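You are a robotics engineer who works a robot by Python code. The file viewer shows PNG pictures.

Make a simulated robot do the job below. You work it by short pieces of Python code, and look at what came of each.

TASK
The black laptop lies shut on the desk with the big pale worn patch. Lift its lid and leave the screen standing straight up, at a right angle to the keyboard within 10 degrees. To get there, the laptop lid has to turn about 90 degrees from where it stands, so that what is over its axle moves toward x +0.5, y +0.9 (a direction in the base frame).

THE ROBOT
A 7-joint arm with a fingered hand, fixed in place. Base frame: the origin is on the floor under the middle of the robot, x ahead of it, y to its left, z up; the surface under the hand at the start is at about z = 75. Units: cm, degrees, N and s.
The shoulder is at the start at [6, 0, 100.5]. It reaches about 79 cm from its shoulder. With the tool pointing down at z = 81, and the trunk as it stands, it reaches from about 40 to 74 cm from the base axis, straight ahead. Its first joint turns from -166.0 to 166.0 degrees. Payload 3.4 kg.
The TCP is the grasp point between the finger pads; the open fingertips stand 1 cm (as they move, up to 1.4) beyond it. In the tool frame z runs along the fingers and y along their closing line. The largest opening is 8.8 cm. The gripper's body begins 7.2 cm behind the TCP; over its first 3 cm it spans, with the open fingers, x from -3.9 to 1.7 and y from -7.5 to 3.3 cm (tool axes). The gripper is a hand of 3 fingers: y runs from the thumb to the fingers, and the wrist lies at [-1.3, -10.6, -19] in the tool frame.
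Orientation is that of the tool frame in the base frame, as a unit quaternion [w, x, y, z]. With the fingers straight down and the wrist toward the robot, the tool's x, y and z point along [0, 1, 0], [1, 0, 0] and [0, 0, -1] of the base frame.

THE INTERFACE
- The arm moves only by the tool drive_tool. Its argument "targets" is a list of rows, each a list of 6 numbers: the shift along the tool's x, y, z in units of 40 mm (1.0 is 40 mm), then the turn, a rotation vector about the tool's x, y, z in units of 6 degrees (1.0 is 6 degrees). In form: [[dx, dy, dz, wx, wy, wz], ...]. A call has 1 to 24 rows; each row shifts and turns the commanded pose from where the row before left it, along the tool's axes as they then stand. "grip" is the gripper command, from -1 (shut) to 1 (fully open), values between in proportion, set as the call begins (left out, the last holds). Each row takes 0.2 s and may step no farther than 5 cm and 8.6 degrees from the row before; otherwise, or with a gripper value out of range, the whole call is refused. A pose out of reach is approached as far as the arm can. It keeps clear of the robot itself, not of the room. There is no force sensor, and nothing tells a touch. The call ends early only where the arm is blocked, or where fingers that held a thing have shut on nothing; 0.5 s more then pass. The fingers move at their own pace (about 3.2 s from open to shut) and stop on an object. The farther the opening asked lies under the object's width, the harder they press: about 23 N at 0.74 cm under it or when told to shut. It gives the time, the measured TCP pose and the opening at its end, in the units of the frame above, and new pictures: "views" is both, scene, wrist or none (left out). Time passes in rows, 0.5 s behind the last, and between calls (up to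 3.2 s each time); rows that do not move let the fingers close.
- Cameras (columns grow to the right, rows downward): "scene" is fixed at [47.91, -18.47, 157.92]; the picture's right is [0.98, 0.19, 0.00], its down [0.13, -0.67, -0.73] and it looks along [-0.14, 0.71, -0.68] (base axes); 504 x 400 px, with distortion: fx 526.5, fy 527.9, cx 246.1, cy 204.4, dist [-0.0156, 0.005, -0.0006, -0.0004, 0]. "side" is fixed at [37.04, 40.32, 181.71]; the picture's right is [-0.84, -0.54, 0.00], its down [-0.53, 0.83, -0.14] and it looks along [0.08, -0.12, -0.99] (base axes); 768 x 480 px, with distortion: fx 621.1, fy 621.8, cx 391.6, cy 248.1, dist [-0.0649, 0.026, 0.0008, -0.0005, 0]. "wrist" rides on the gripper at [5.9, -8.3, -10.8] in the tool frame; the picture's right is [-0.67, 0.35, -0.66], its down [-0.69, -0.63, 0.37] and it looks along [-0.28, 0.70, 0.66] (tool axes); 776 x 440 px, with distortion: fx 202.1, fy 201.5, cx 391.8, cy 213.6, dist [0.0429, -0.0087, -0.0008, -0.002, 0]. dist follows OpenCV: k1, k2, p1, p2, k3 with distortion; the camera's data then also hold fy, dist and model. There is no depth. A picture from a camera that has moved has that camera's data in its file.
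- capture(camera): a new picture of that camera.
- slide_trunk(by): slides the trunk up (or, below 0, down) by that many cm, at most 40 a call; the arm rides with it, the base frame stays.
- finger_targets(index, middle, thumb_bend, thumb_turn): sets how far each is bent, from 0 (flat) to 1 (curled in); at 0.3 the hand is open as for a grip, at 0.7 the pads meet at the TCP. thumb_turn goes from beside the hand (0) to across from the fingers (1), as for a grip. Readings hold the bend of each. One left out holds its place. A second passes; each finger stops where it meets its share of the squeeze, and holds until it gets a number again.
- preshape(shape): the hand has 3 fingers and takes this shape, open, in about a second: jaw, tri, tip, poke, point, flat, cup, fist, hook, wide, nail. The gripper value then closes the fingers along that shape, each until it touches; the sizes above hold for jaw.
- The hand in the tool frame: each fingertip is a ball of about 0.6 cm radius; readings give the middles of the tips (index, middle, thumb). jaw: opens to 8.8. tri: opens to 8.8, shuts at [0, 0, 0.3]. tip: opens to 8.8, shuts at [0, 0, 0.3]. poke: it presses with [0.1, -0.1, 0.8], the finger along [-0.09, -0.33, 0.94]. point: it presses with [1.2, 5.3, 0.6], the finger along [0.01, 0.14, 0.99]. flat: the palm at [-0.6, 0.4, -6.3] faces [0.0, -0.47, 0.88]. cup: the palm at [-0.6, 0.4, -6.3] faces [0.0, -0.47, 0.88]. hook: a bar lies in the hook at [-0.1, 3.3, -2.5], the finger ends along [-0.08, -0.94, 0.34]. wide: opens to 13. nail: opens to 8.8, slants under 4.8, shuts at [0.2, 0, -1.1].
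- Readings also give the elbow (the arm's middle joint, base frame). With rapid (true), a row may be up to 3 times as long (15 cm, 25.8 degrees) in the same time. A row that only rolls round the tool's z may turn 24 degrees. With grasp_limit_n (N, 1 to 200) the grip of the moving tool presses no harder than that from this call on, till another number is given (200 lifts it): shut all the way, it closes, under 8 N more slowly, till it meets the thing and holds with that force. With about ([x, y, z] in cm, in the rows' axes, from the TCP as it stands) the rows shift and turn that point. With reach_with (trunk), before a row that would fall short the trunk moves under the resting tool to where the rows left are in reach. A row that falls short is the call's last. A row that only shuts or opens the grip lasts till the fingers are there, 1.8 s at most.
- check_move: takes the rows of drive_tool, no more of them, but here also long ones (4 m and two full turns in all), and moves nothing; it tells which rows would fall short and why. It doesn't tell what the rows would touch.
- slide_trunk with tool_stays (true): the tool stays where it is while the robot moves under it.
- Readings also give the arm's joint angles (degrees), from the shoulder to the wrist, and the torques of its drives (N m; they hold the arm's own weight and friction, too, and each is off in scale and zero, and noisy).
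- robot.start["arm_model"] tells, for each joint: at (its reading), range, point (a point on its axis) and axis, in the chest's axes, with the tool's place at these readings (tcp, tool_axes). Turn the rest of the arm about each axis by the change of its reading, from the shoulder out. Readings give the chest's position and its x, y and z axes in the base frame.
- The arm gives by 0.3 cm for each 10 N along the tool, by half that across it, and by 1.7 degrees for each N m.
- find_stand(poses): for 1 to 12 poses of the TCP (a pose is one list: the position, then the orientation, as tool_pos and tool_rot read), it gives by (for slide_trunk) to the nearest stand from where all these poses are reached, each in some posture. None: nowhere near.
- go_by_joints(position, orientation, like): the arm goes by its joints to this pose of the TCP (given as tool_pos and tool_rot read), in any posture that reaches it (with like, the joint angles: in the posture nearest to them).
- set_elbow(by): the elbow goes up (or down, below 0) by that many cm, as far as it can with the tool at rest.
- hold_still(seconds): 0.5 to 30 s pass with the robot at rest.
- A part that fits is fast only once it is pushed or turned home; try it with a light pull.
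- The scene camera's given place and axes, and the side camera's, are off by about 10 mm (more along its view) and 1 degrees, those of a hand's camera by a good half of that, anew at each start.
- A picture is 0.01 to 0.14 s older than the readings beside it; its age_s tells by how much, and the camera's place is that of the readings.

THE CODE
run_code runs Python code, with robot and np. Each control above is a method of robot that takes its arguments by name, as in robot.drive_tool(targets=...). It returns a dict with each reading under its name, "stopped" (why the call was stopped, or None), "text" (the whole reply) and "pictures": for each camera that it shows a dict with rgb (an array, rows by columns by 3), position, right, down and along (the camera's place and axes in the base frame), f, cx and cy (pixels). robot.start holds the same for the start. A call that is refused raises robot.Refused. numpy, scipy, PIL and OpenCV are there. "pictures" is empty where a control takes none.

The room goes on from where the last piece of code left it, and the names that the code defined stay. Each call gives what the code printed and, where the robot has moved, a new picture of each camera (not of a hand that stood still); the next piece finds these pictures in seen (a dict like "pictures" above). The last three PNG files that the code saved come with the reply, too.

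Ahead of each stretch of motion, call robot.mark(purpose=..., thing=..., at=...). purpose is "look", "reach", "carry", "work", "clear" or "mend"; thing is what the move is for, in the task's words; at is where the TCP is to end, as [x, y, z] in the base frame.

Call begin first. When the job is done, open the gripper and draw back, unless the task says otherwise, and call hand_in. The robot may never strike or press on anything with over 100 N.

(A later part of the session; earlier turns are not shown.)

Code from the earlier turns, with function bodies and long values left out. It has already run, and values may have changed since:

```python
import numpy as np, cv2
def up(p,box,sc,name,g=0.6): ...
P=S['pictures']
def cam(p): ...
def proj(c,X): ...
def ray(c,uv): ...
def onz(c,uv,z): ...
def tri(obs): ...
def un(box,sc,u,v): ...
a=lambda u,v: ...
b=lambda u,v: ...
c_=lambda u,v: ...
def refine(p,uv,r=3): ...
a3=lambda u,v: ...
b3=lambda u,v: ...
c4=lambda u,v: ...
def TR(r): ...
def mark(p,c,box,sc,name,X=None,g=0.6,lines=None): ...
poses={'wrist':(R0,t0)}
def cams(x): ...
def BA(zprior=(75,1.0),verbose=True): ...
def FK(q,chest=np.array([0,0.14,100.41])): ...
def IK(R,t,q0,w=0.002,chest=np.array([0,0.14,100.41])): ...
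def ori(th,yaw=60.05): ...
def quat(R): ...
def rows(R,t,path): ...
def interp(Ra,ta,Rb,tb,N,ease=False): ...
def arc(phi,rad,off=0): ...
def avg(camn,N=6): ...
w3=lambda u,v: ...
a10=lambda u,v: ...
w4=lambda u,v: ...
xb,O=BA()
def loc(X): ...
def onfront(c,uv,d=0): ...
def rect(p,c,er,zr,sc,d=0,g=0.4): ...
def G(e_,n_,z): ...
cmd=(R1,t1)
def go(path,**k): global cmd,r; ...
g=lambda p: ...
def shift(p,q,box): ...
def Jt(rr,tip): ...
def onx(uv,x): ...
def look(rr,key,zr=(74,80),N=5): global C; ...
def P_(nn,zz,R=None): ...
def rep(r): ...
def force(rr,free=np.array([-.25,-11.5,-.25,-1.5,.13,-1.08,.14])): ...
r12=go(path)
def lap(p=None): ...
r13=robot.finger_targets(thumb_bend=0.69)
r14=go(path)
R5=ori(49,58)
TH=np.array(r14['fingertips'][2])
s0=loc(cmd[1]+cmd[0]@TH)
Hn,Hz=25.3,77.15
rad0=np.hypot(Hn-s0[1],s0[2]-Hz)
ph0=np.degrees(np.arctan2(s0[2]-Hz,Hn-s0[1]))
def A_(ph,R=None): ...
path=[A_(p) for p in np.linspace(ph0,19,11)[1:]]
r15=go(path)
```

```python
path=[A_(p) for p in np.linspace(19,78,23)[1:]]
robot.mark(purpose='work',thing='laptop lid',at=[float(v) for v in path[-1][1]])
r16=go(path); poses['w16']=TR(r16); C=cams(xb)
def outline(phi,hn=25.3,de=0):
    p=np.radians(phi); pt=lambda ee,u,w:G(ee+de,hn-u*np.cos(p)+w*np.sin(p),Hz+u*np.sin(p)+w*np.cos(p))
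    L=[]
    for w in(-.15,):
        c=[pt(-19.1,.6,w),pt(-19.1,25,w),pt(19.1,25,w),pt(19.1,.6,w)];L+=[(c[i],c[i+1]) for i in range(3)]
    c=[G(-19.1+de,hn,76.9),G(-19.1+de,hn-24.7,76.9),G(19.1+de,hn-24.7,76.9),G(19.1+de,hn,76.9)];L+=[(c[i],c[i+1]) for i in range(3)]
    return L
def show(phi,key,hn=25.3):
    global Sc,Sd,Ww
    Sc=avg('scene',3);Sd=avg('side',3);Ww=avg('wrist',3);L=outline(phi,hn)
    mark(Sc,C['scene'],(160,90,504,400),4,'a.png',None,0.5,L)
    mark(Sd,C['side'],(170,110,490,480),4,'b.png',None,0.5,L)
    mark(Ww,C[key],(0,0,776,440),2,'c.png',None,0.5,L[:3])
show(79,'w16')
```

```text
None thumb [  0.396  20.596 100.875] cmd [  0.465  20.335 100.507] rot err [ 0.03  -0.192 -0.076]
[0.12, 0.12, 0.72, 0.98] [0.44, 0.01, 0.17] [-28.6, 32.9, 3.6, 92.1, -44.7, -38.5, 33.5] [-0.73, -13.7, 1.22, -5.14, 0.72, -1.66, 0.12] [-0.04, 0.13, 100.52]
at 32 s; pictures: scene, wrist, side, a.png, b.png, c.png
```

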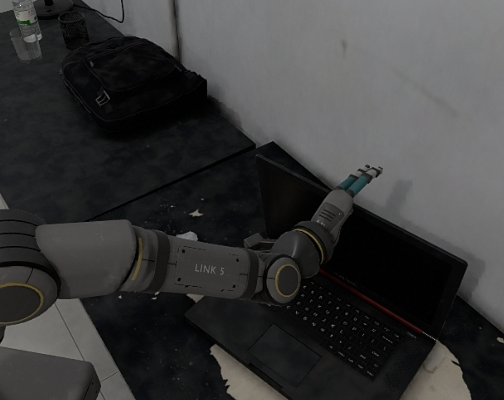

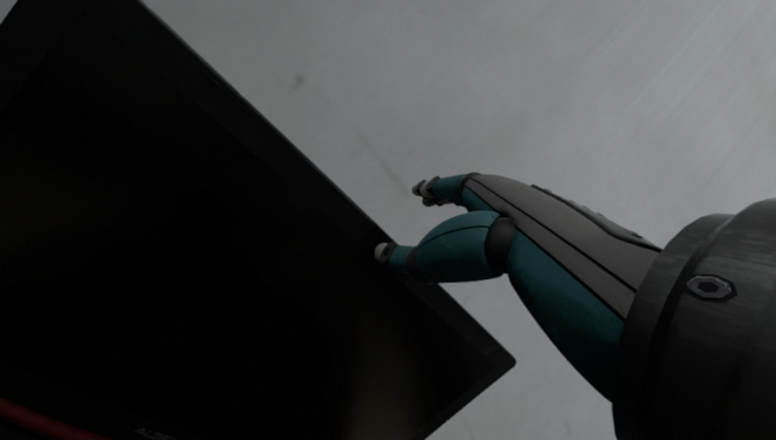

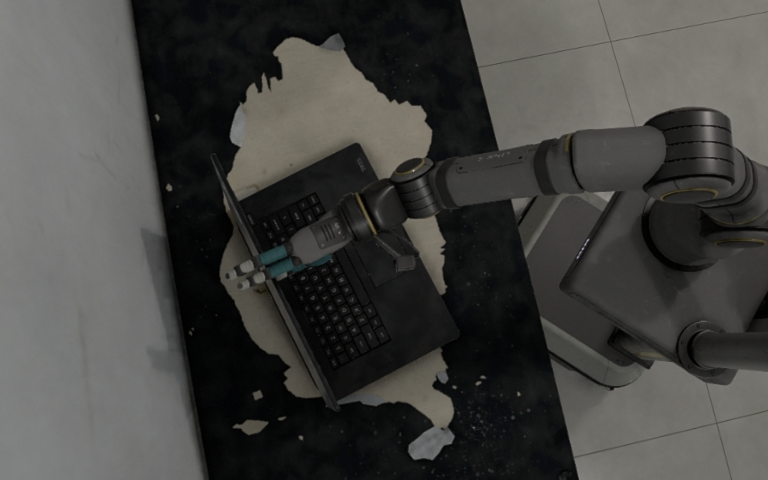

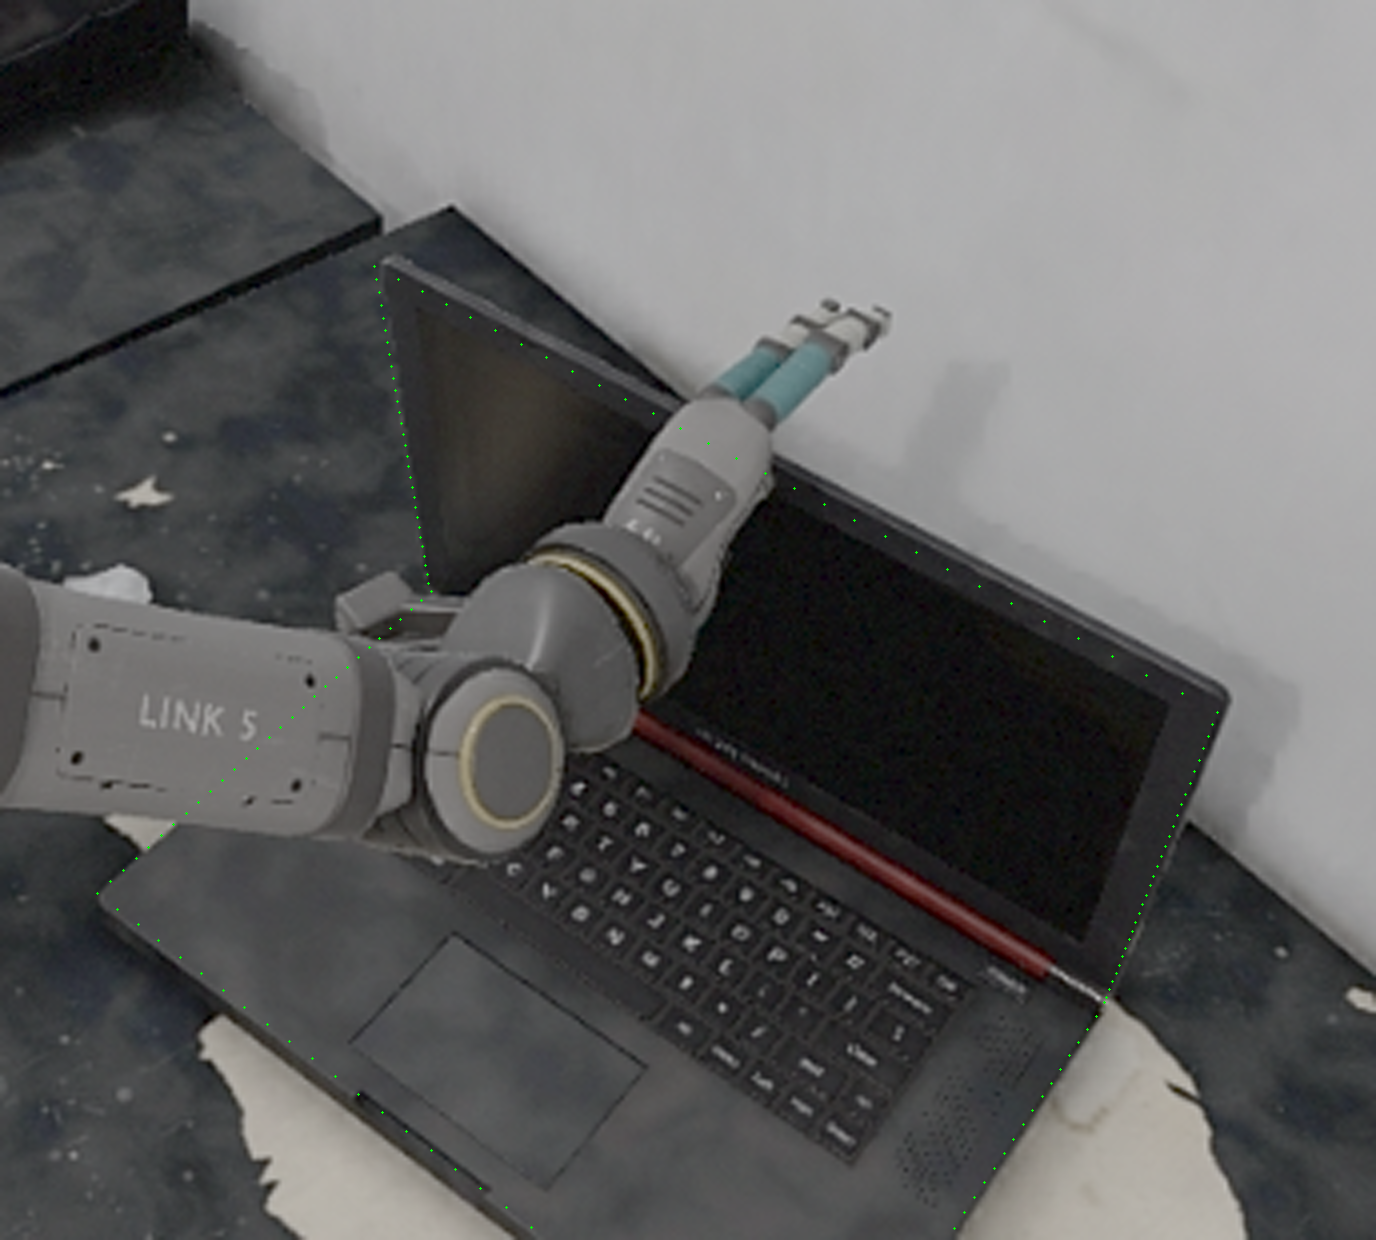

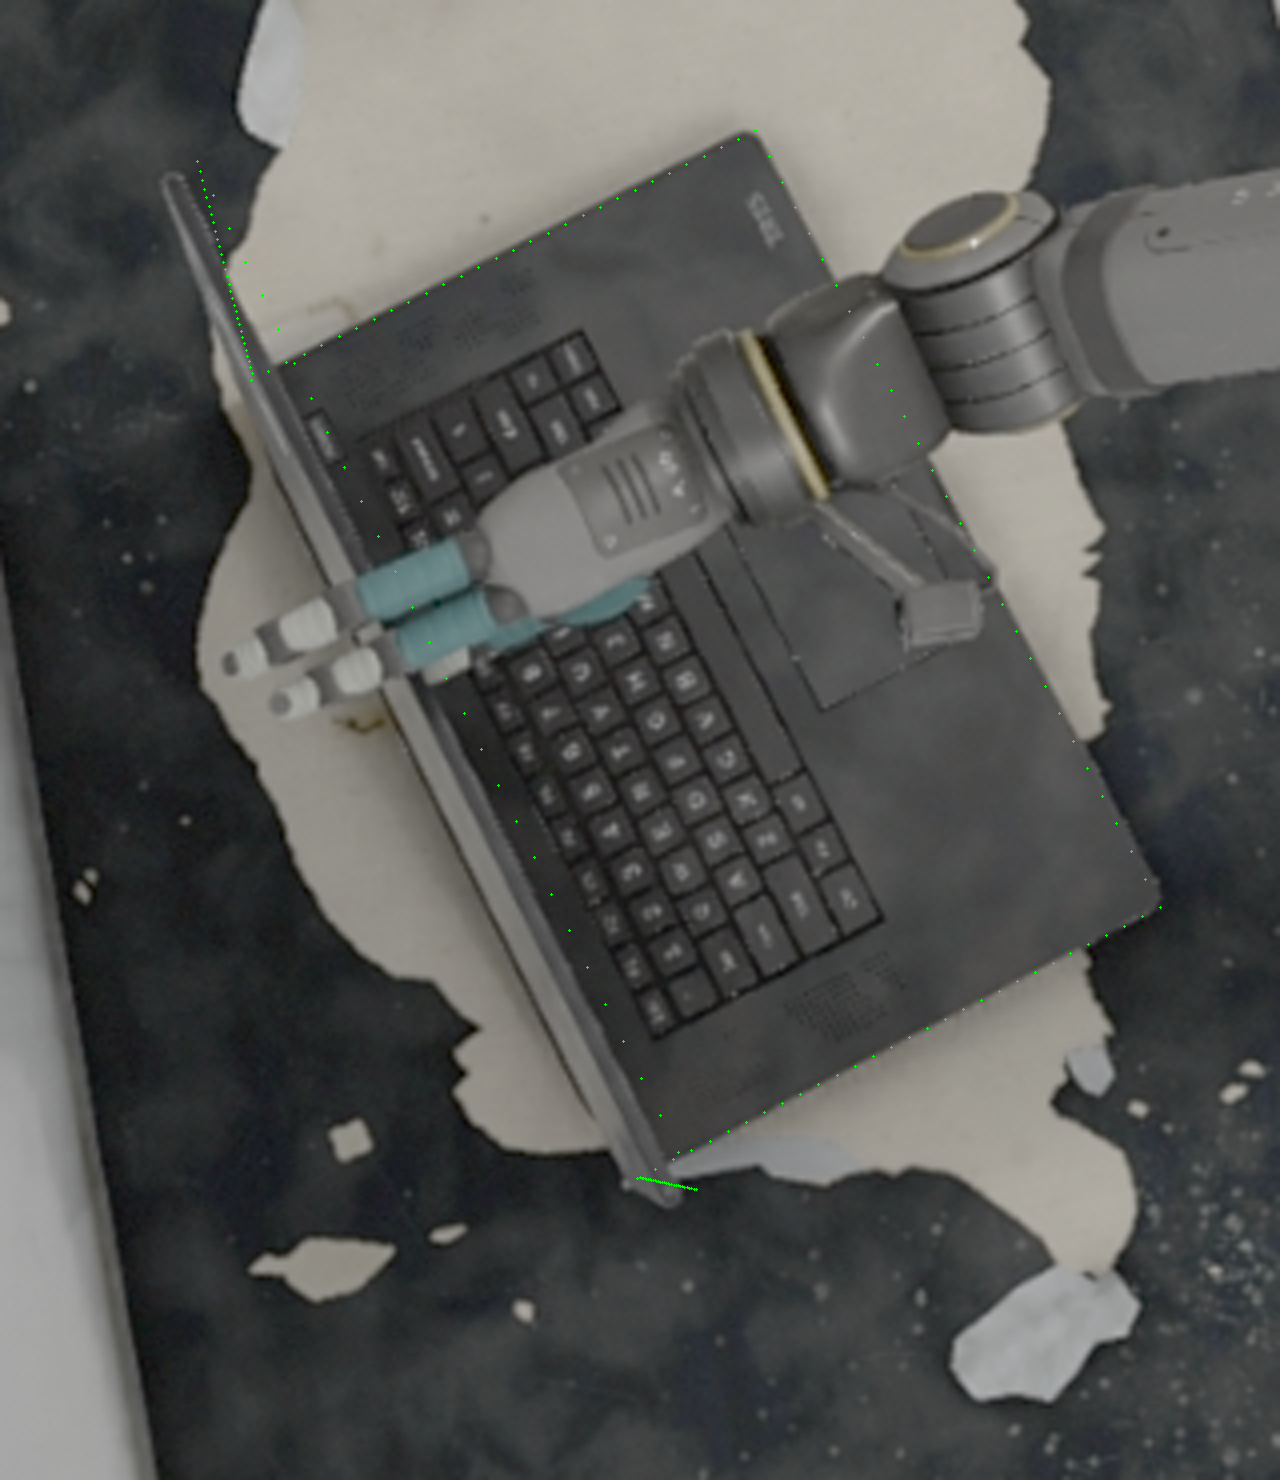

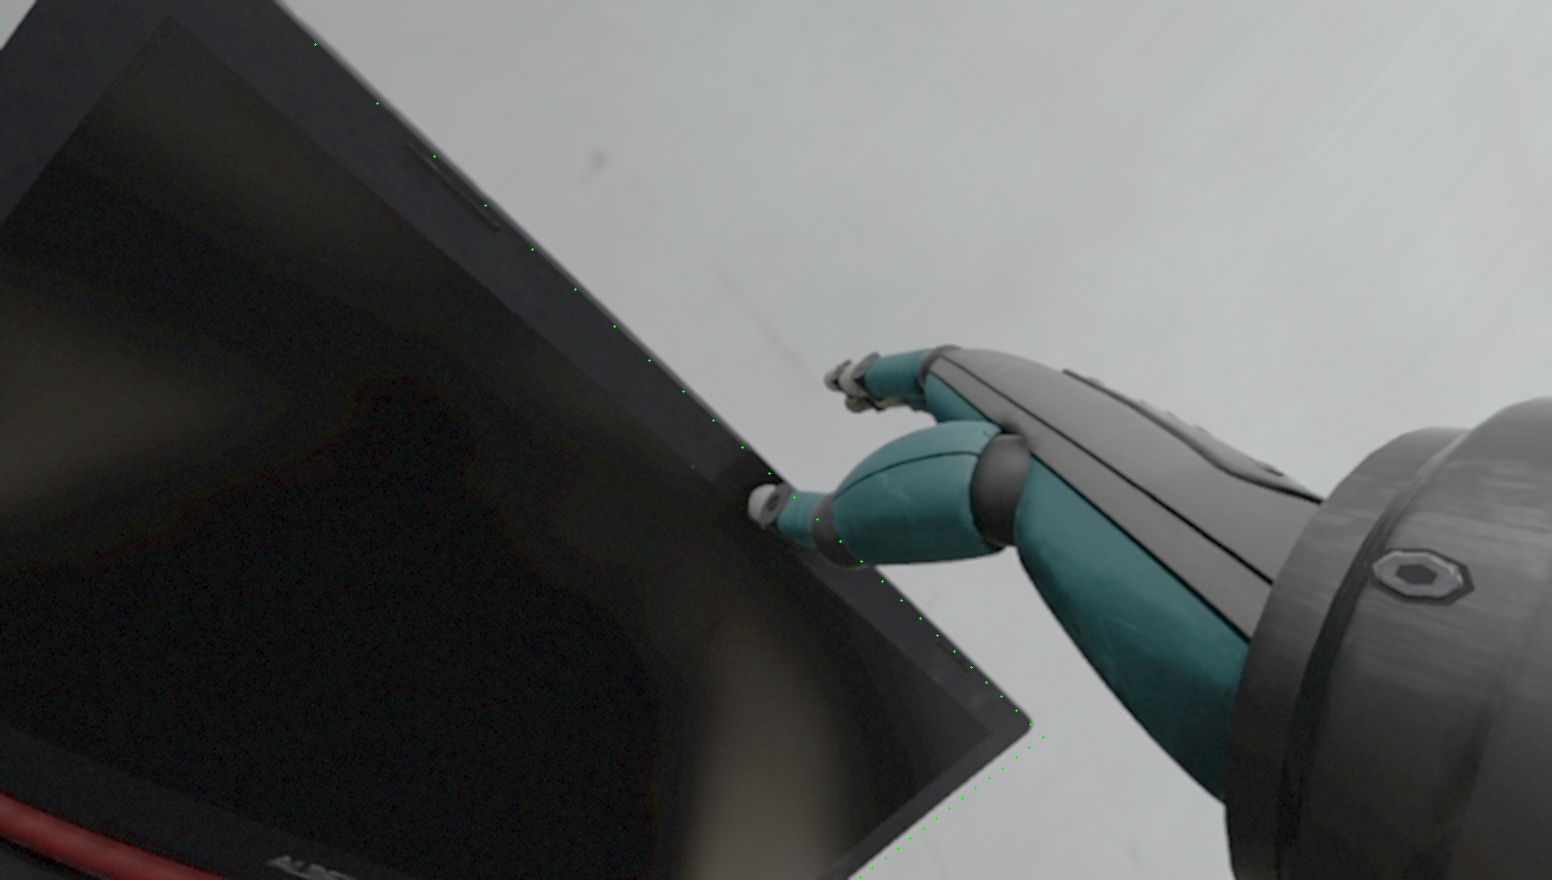

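```python
path=[A_(p) for p in (80.5,83,85,86.3,87)]
robot.mark(purpose='work',thing='laptop lid',at=[float(v) for v in path[-1][1]])
r17=go(path); poses['w17']=TR(r17); C=cams(xb)
show(90,'w17')
```

```text
None thumb [  0.253  24.35  101.201] cmd [  0.465  24.055 100.898] rot err [ 0.059 -0.092 -0.03 ]
[0.12, 0.12, 0.77, 0.8] [0.58, 0.09, 0.1] [-30.2, 39.4, 4.9, 80.9, -46.7, -33.4, 36.3] [-0.6, -14.04, 0.94, -5.05, 0.54, -1.24, 0.19] [-0.05, 0.14, 100.52]
at 34 s; pictures: scene, wrist, side, a.png, b.png, c.png
```

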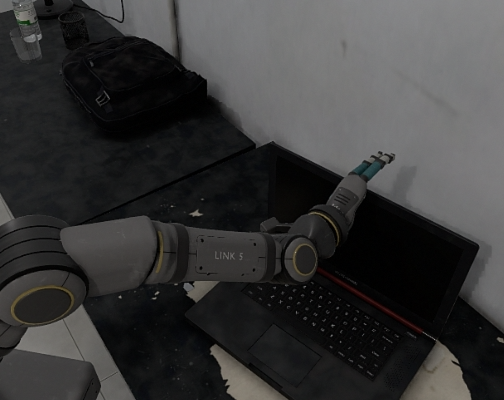

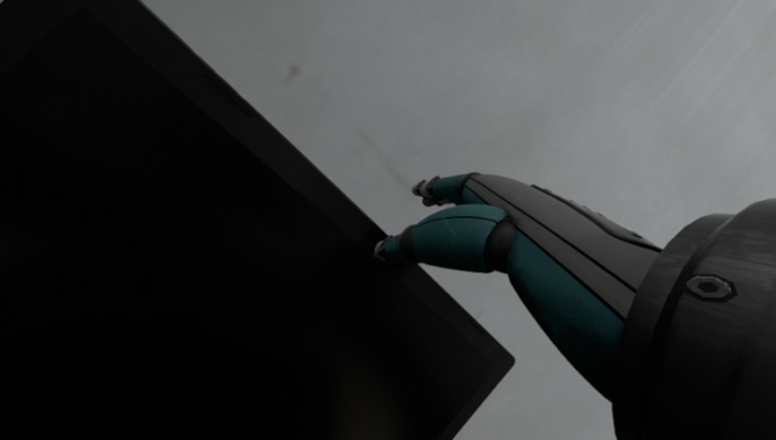

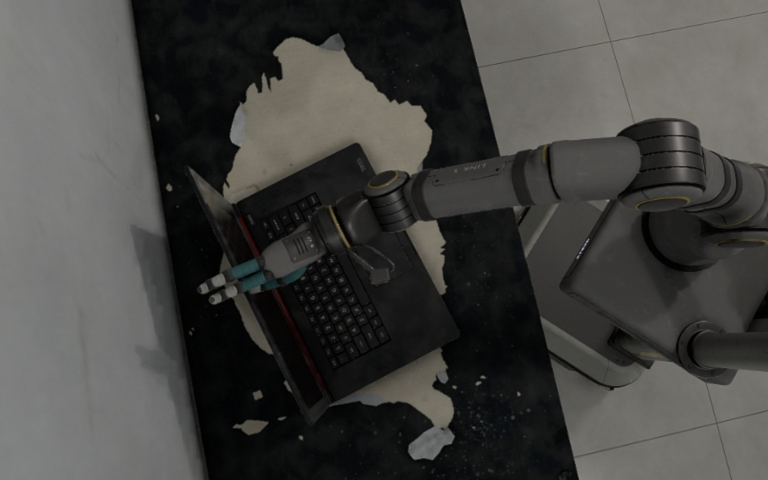

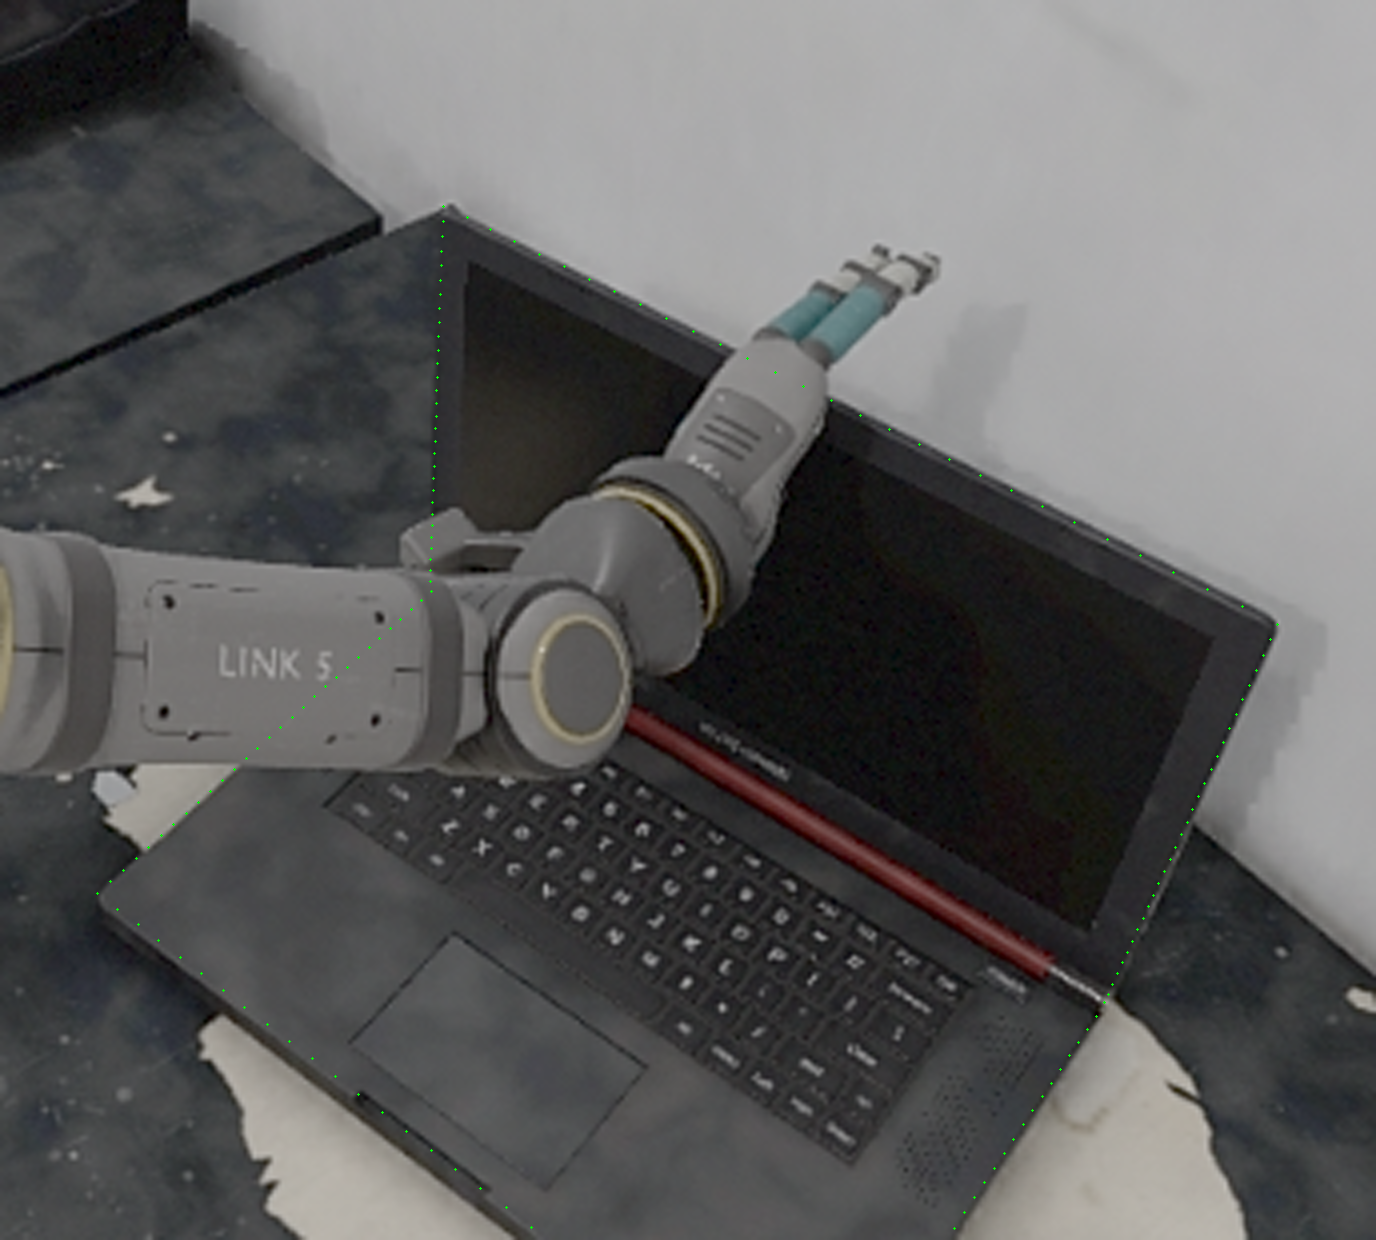

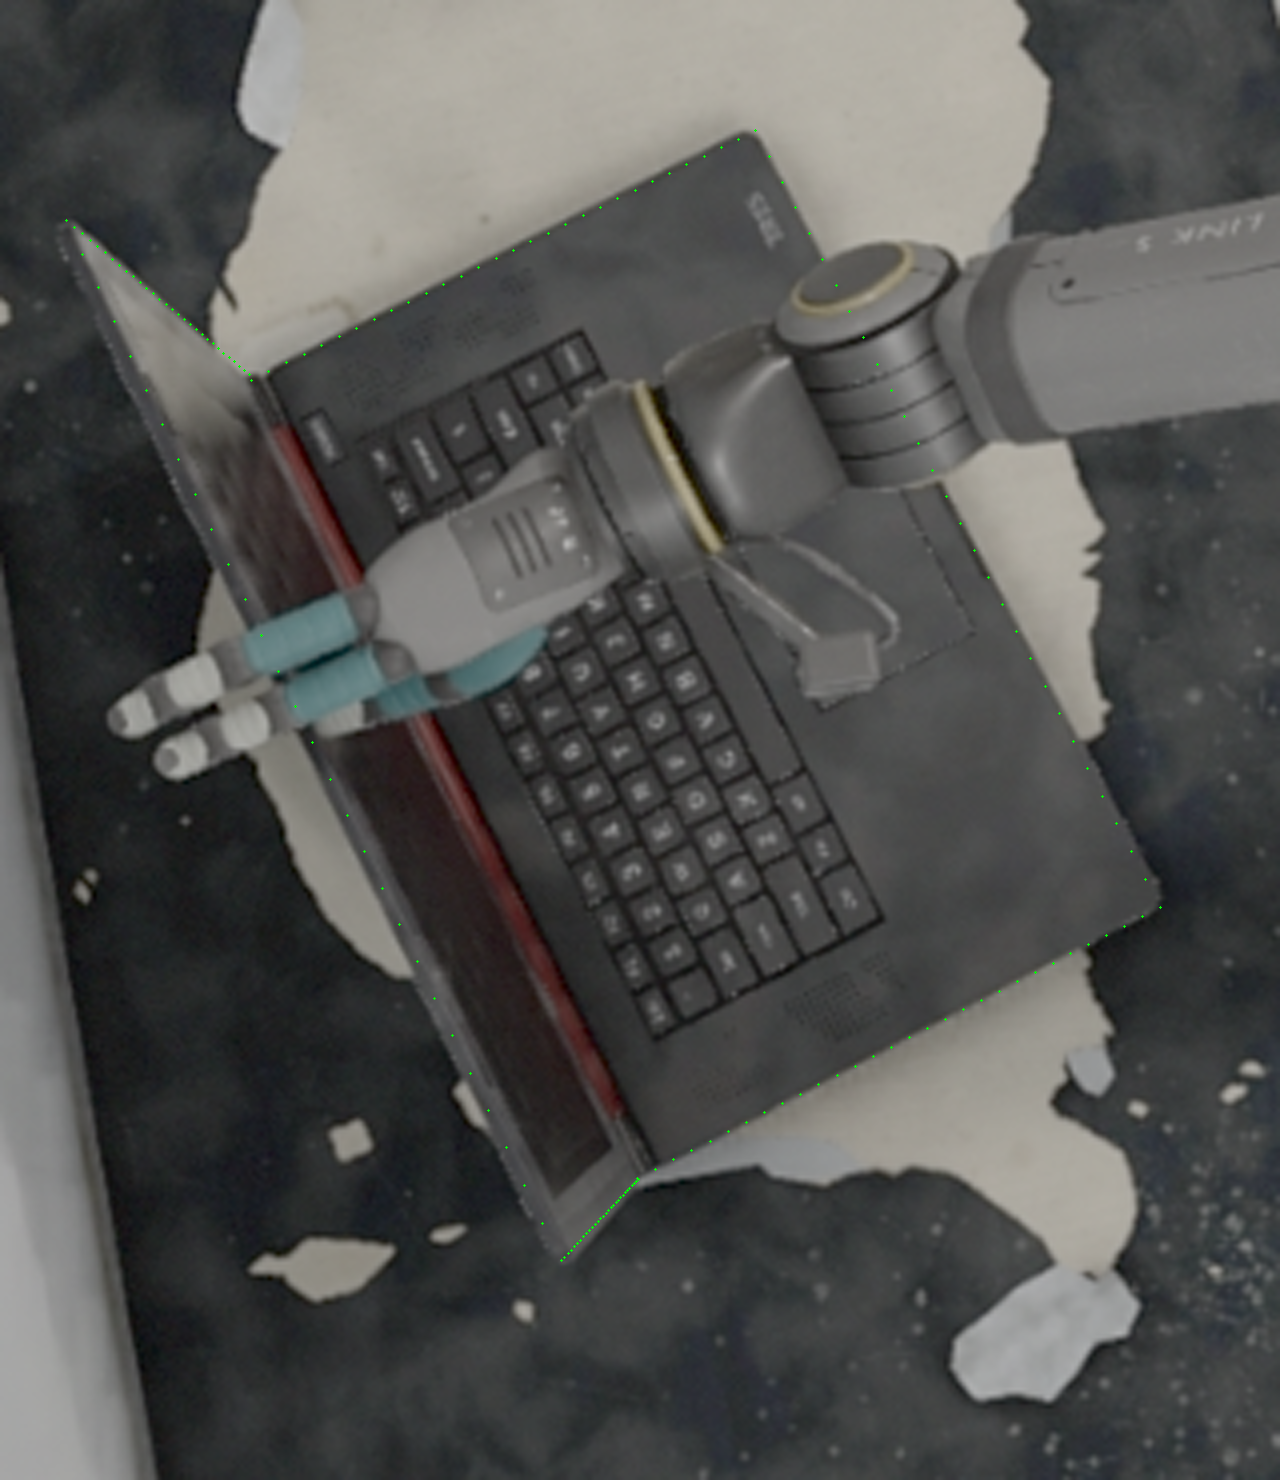

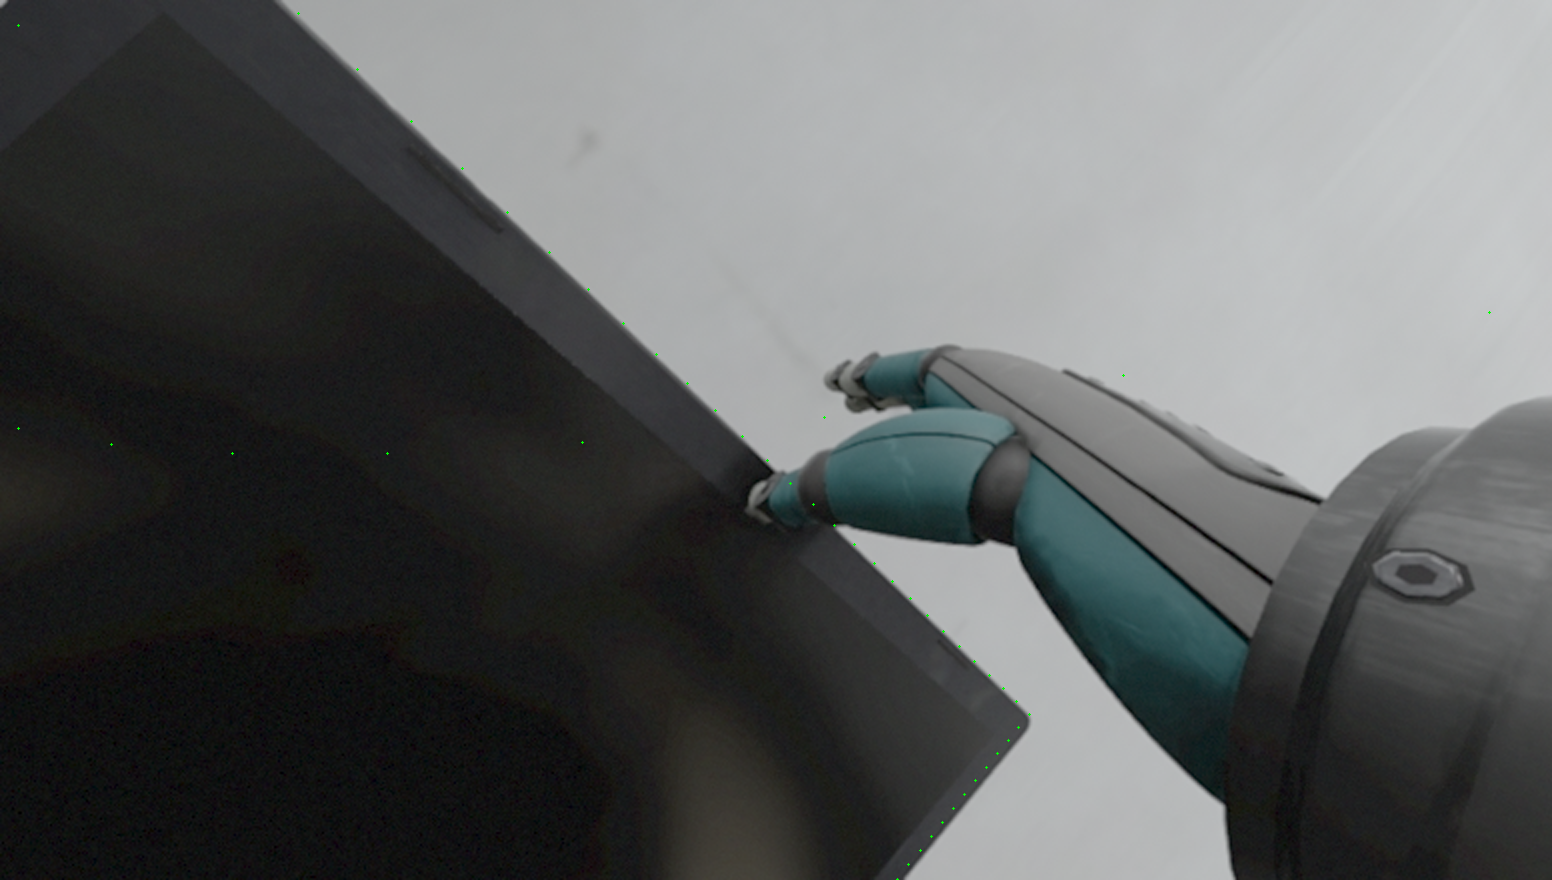

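```python
s0=loc(cmd[1]+cmd[0]@TH)
p1=[P_(s0[1]-a_,s0[2]+b_,R5) for a_,b_ in [(1,.1),(2.8,.6),(5,1.5),(7.5,2.6)]]
p2=[P_(s0[1]-a_,s0[2]+b_,R5) for a_,b_ in [(9,3.3),(10.7,4.1),(12.4,4.9),(14,5.6),(15.4,6.3),(16.4,6.7),(17,7)]]
print(robot.check_move(targets=rows(*cmd,p1+p2))['text'])
robot.mark(purpose='clear',thing='laptop lid',at=[float(v) for v in p2[-1][1]])
go(p1); r18=go(p2,grip=1); print(r18['gripper_width'],r18['shape'])
poses['w18']=TR(r18); C=cams(xb); show(90,'w18')
```

```text
every row is in reach
fingertips at the last pose, as now bent (base frame): [[48.8, 34.1, 114.0], [50.6, 33.8, 114.3], [47.0, 30.8, 108.3]]
None thumb [  0.263  16.885 103.967] cmd [  0.465  16.555 103.498] rot err [ 0.072 -0.138  0.07 ]
[0.12, 0.12, 0.78, 0.79] [0.61, 0.39, -0.02] [-25.5, 23.6, 4.1, 101.1, -47.9, -39.8, 36.4] [-0.12, -10.76, 0.26, -4.31, 0.32, -0.72, 0.16] [-0.04, 0.15, 100.52]
None thumb [  0.744   3.864 104.473] cmd [  0.465   7.055 107.898] rot err [ 0.072 -0.138  0.07 ]
[0.31, 0.3, 0.35, 0.97] [-0.04, -4.95, 0.13] [-19.1, 3.4, 1.4, 118.3, -59.5, -44.6, 47.2] [-0.33, -8.35, -0.24, -4.02, 0.38, -0.81, 0.21] [-0.07, 0.12, 100.52]
8.12 jaw
at 40 s; pictures: scene, wrist, side, a.png, b.png, c.png
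```

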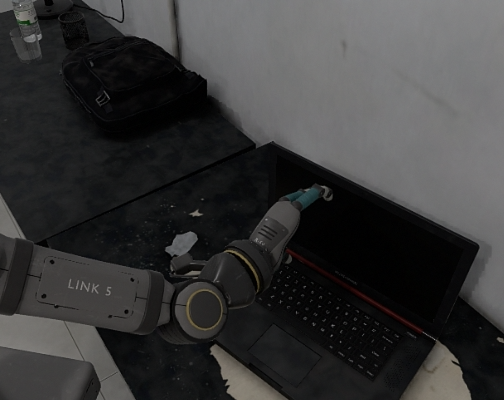

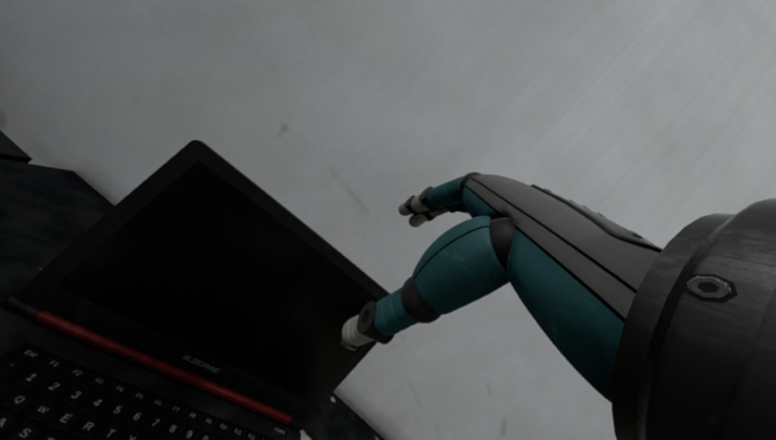

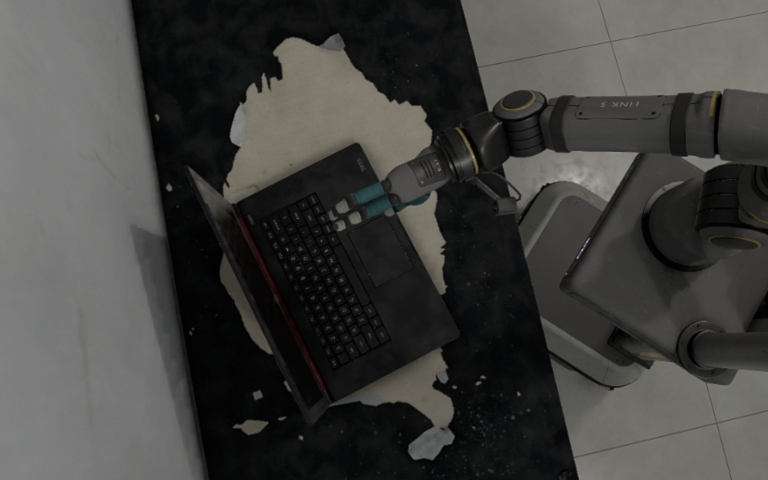

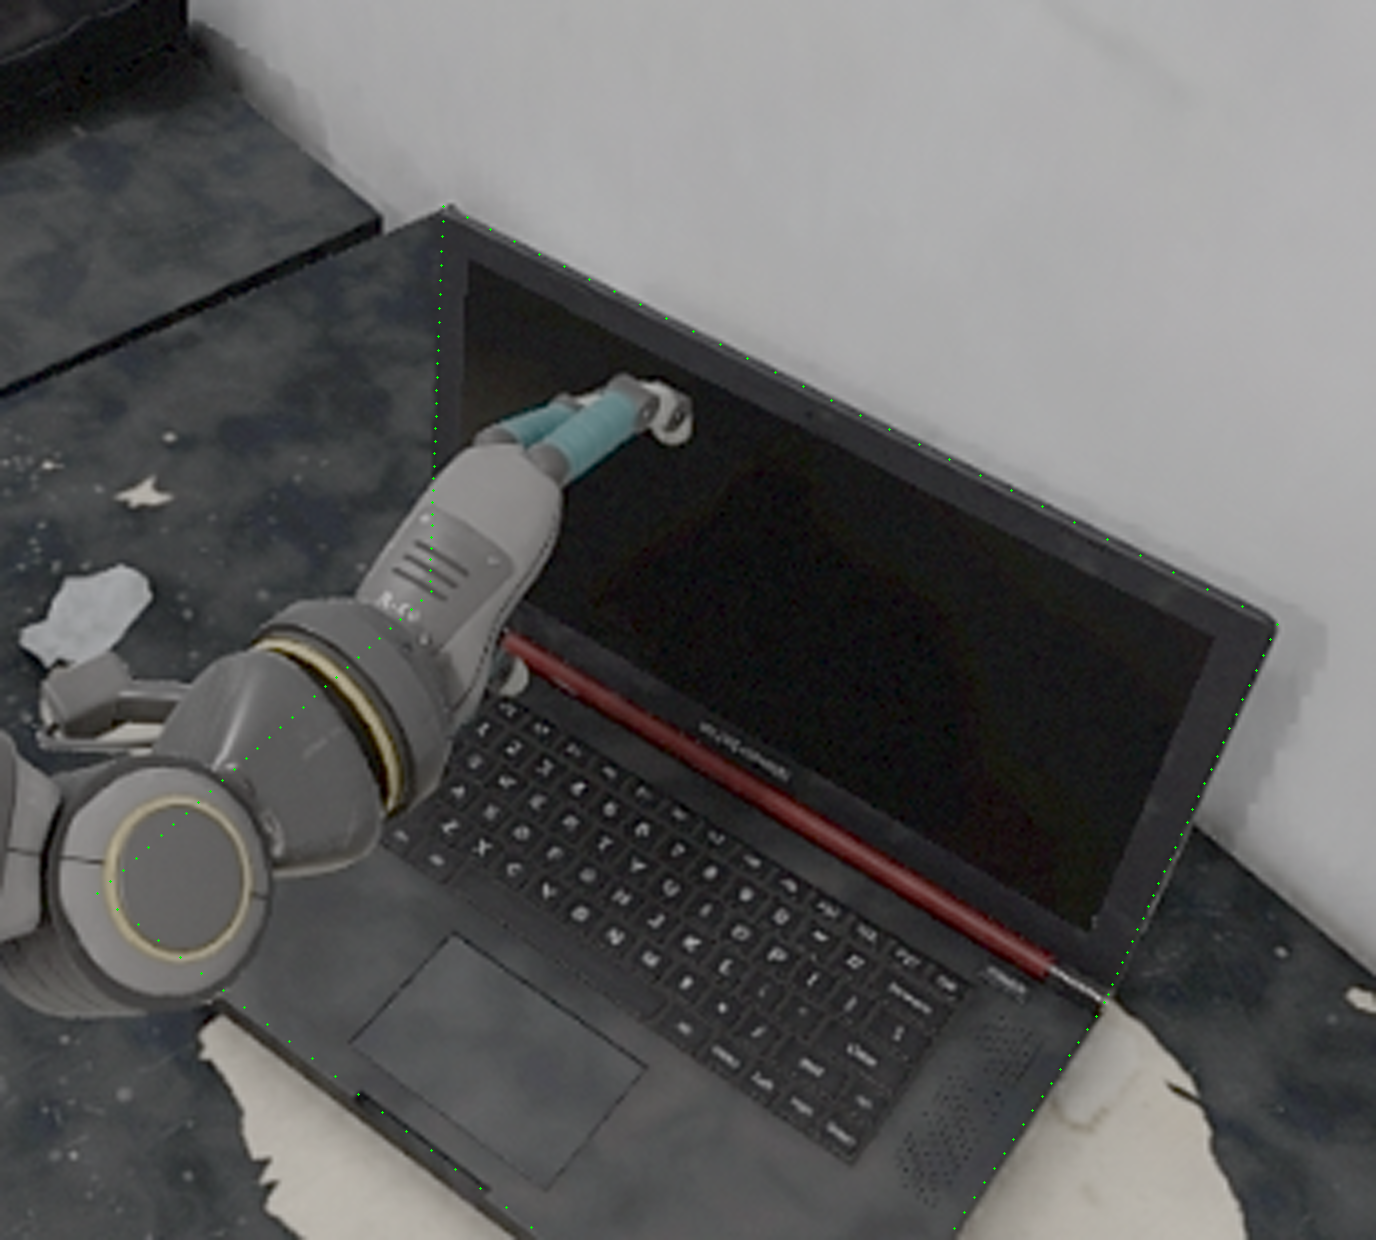

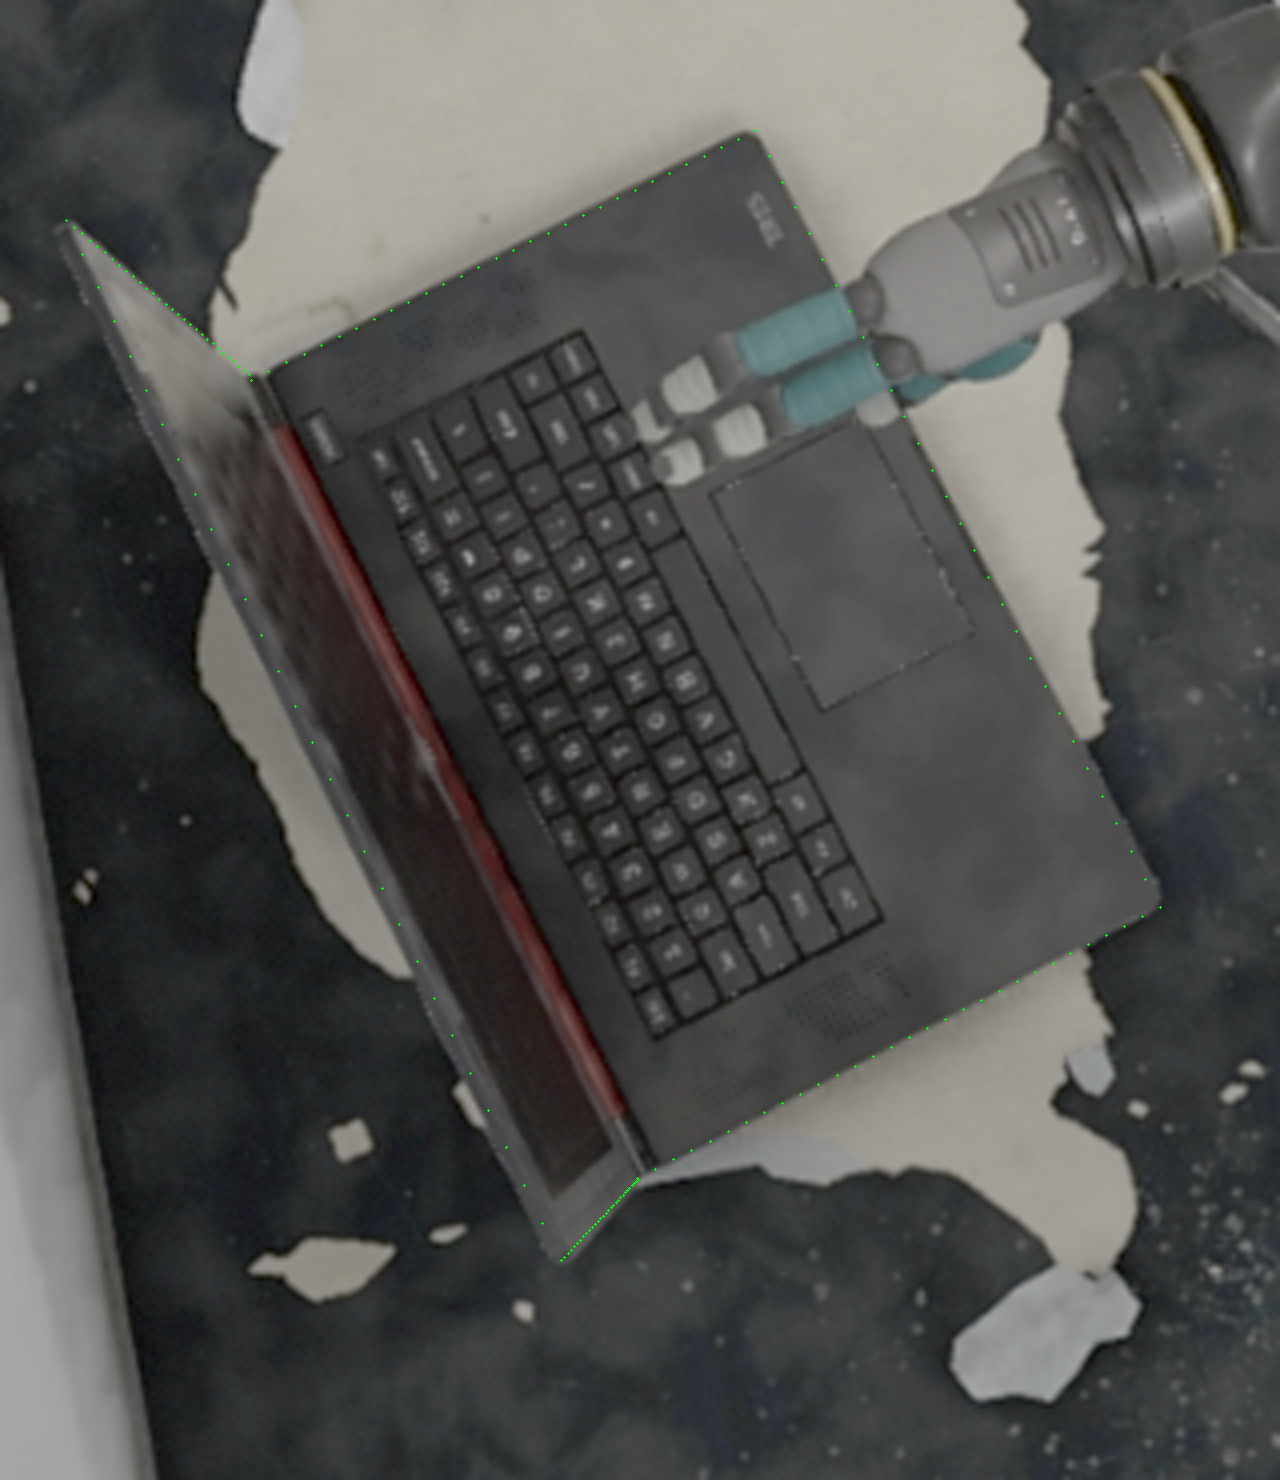

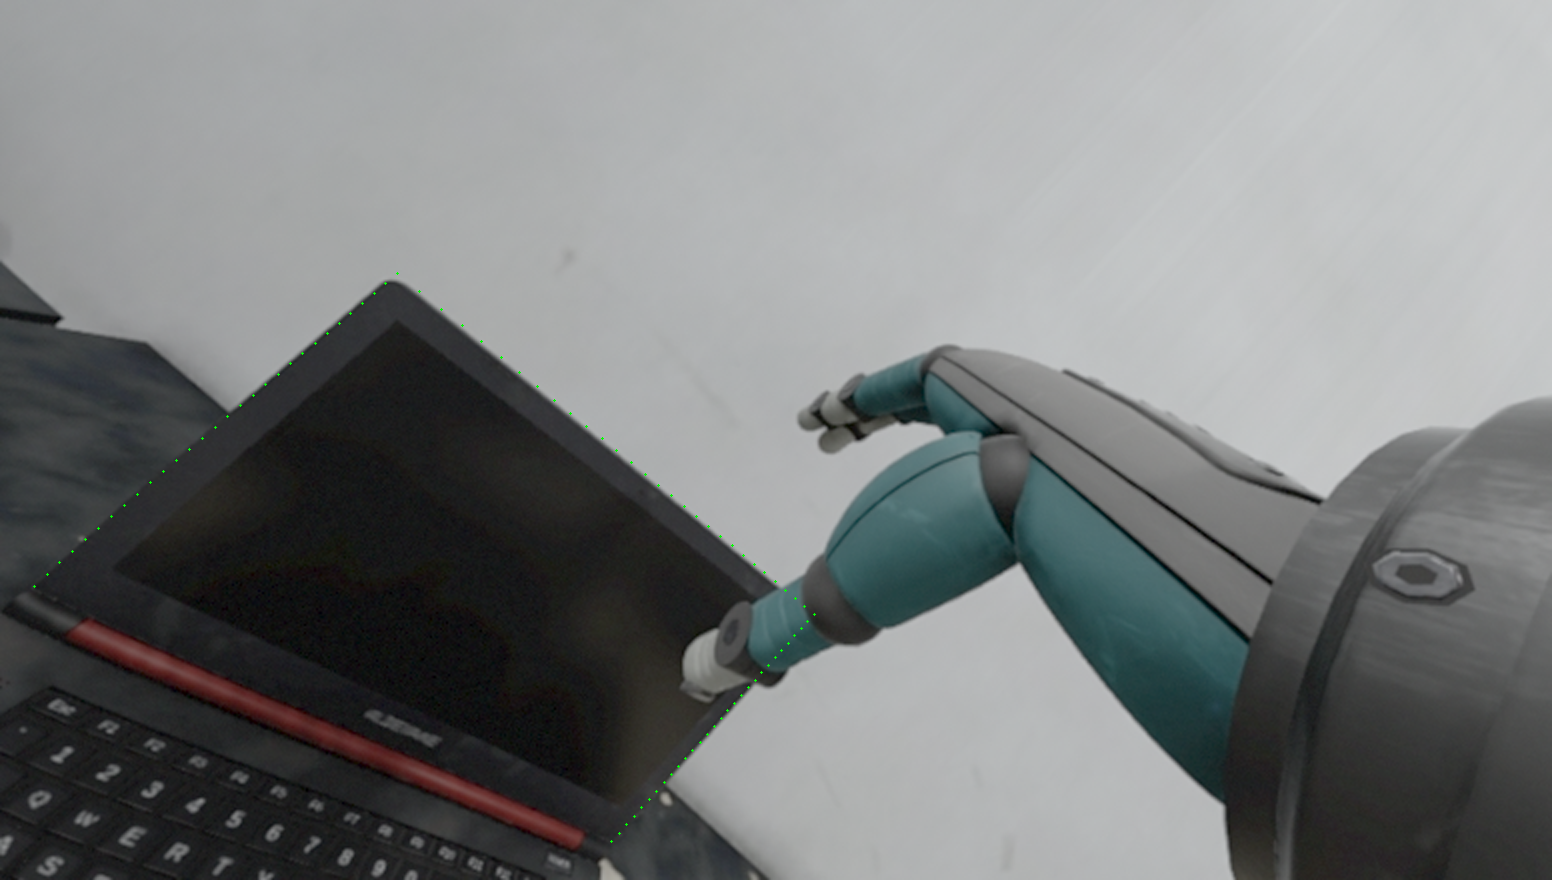

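Request:
hand_in()

```text
Handed in.
```

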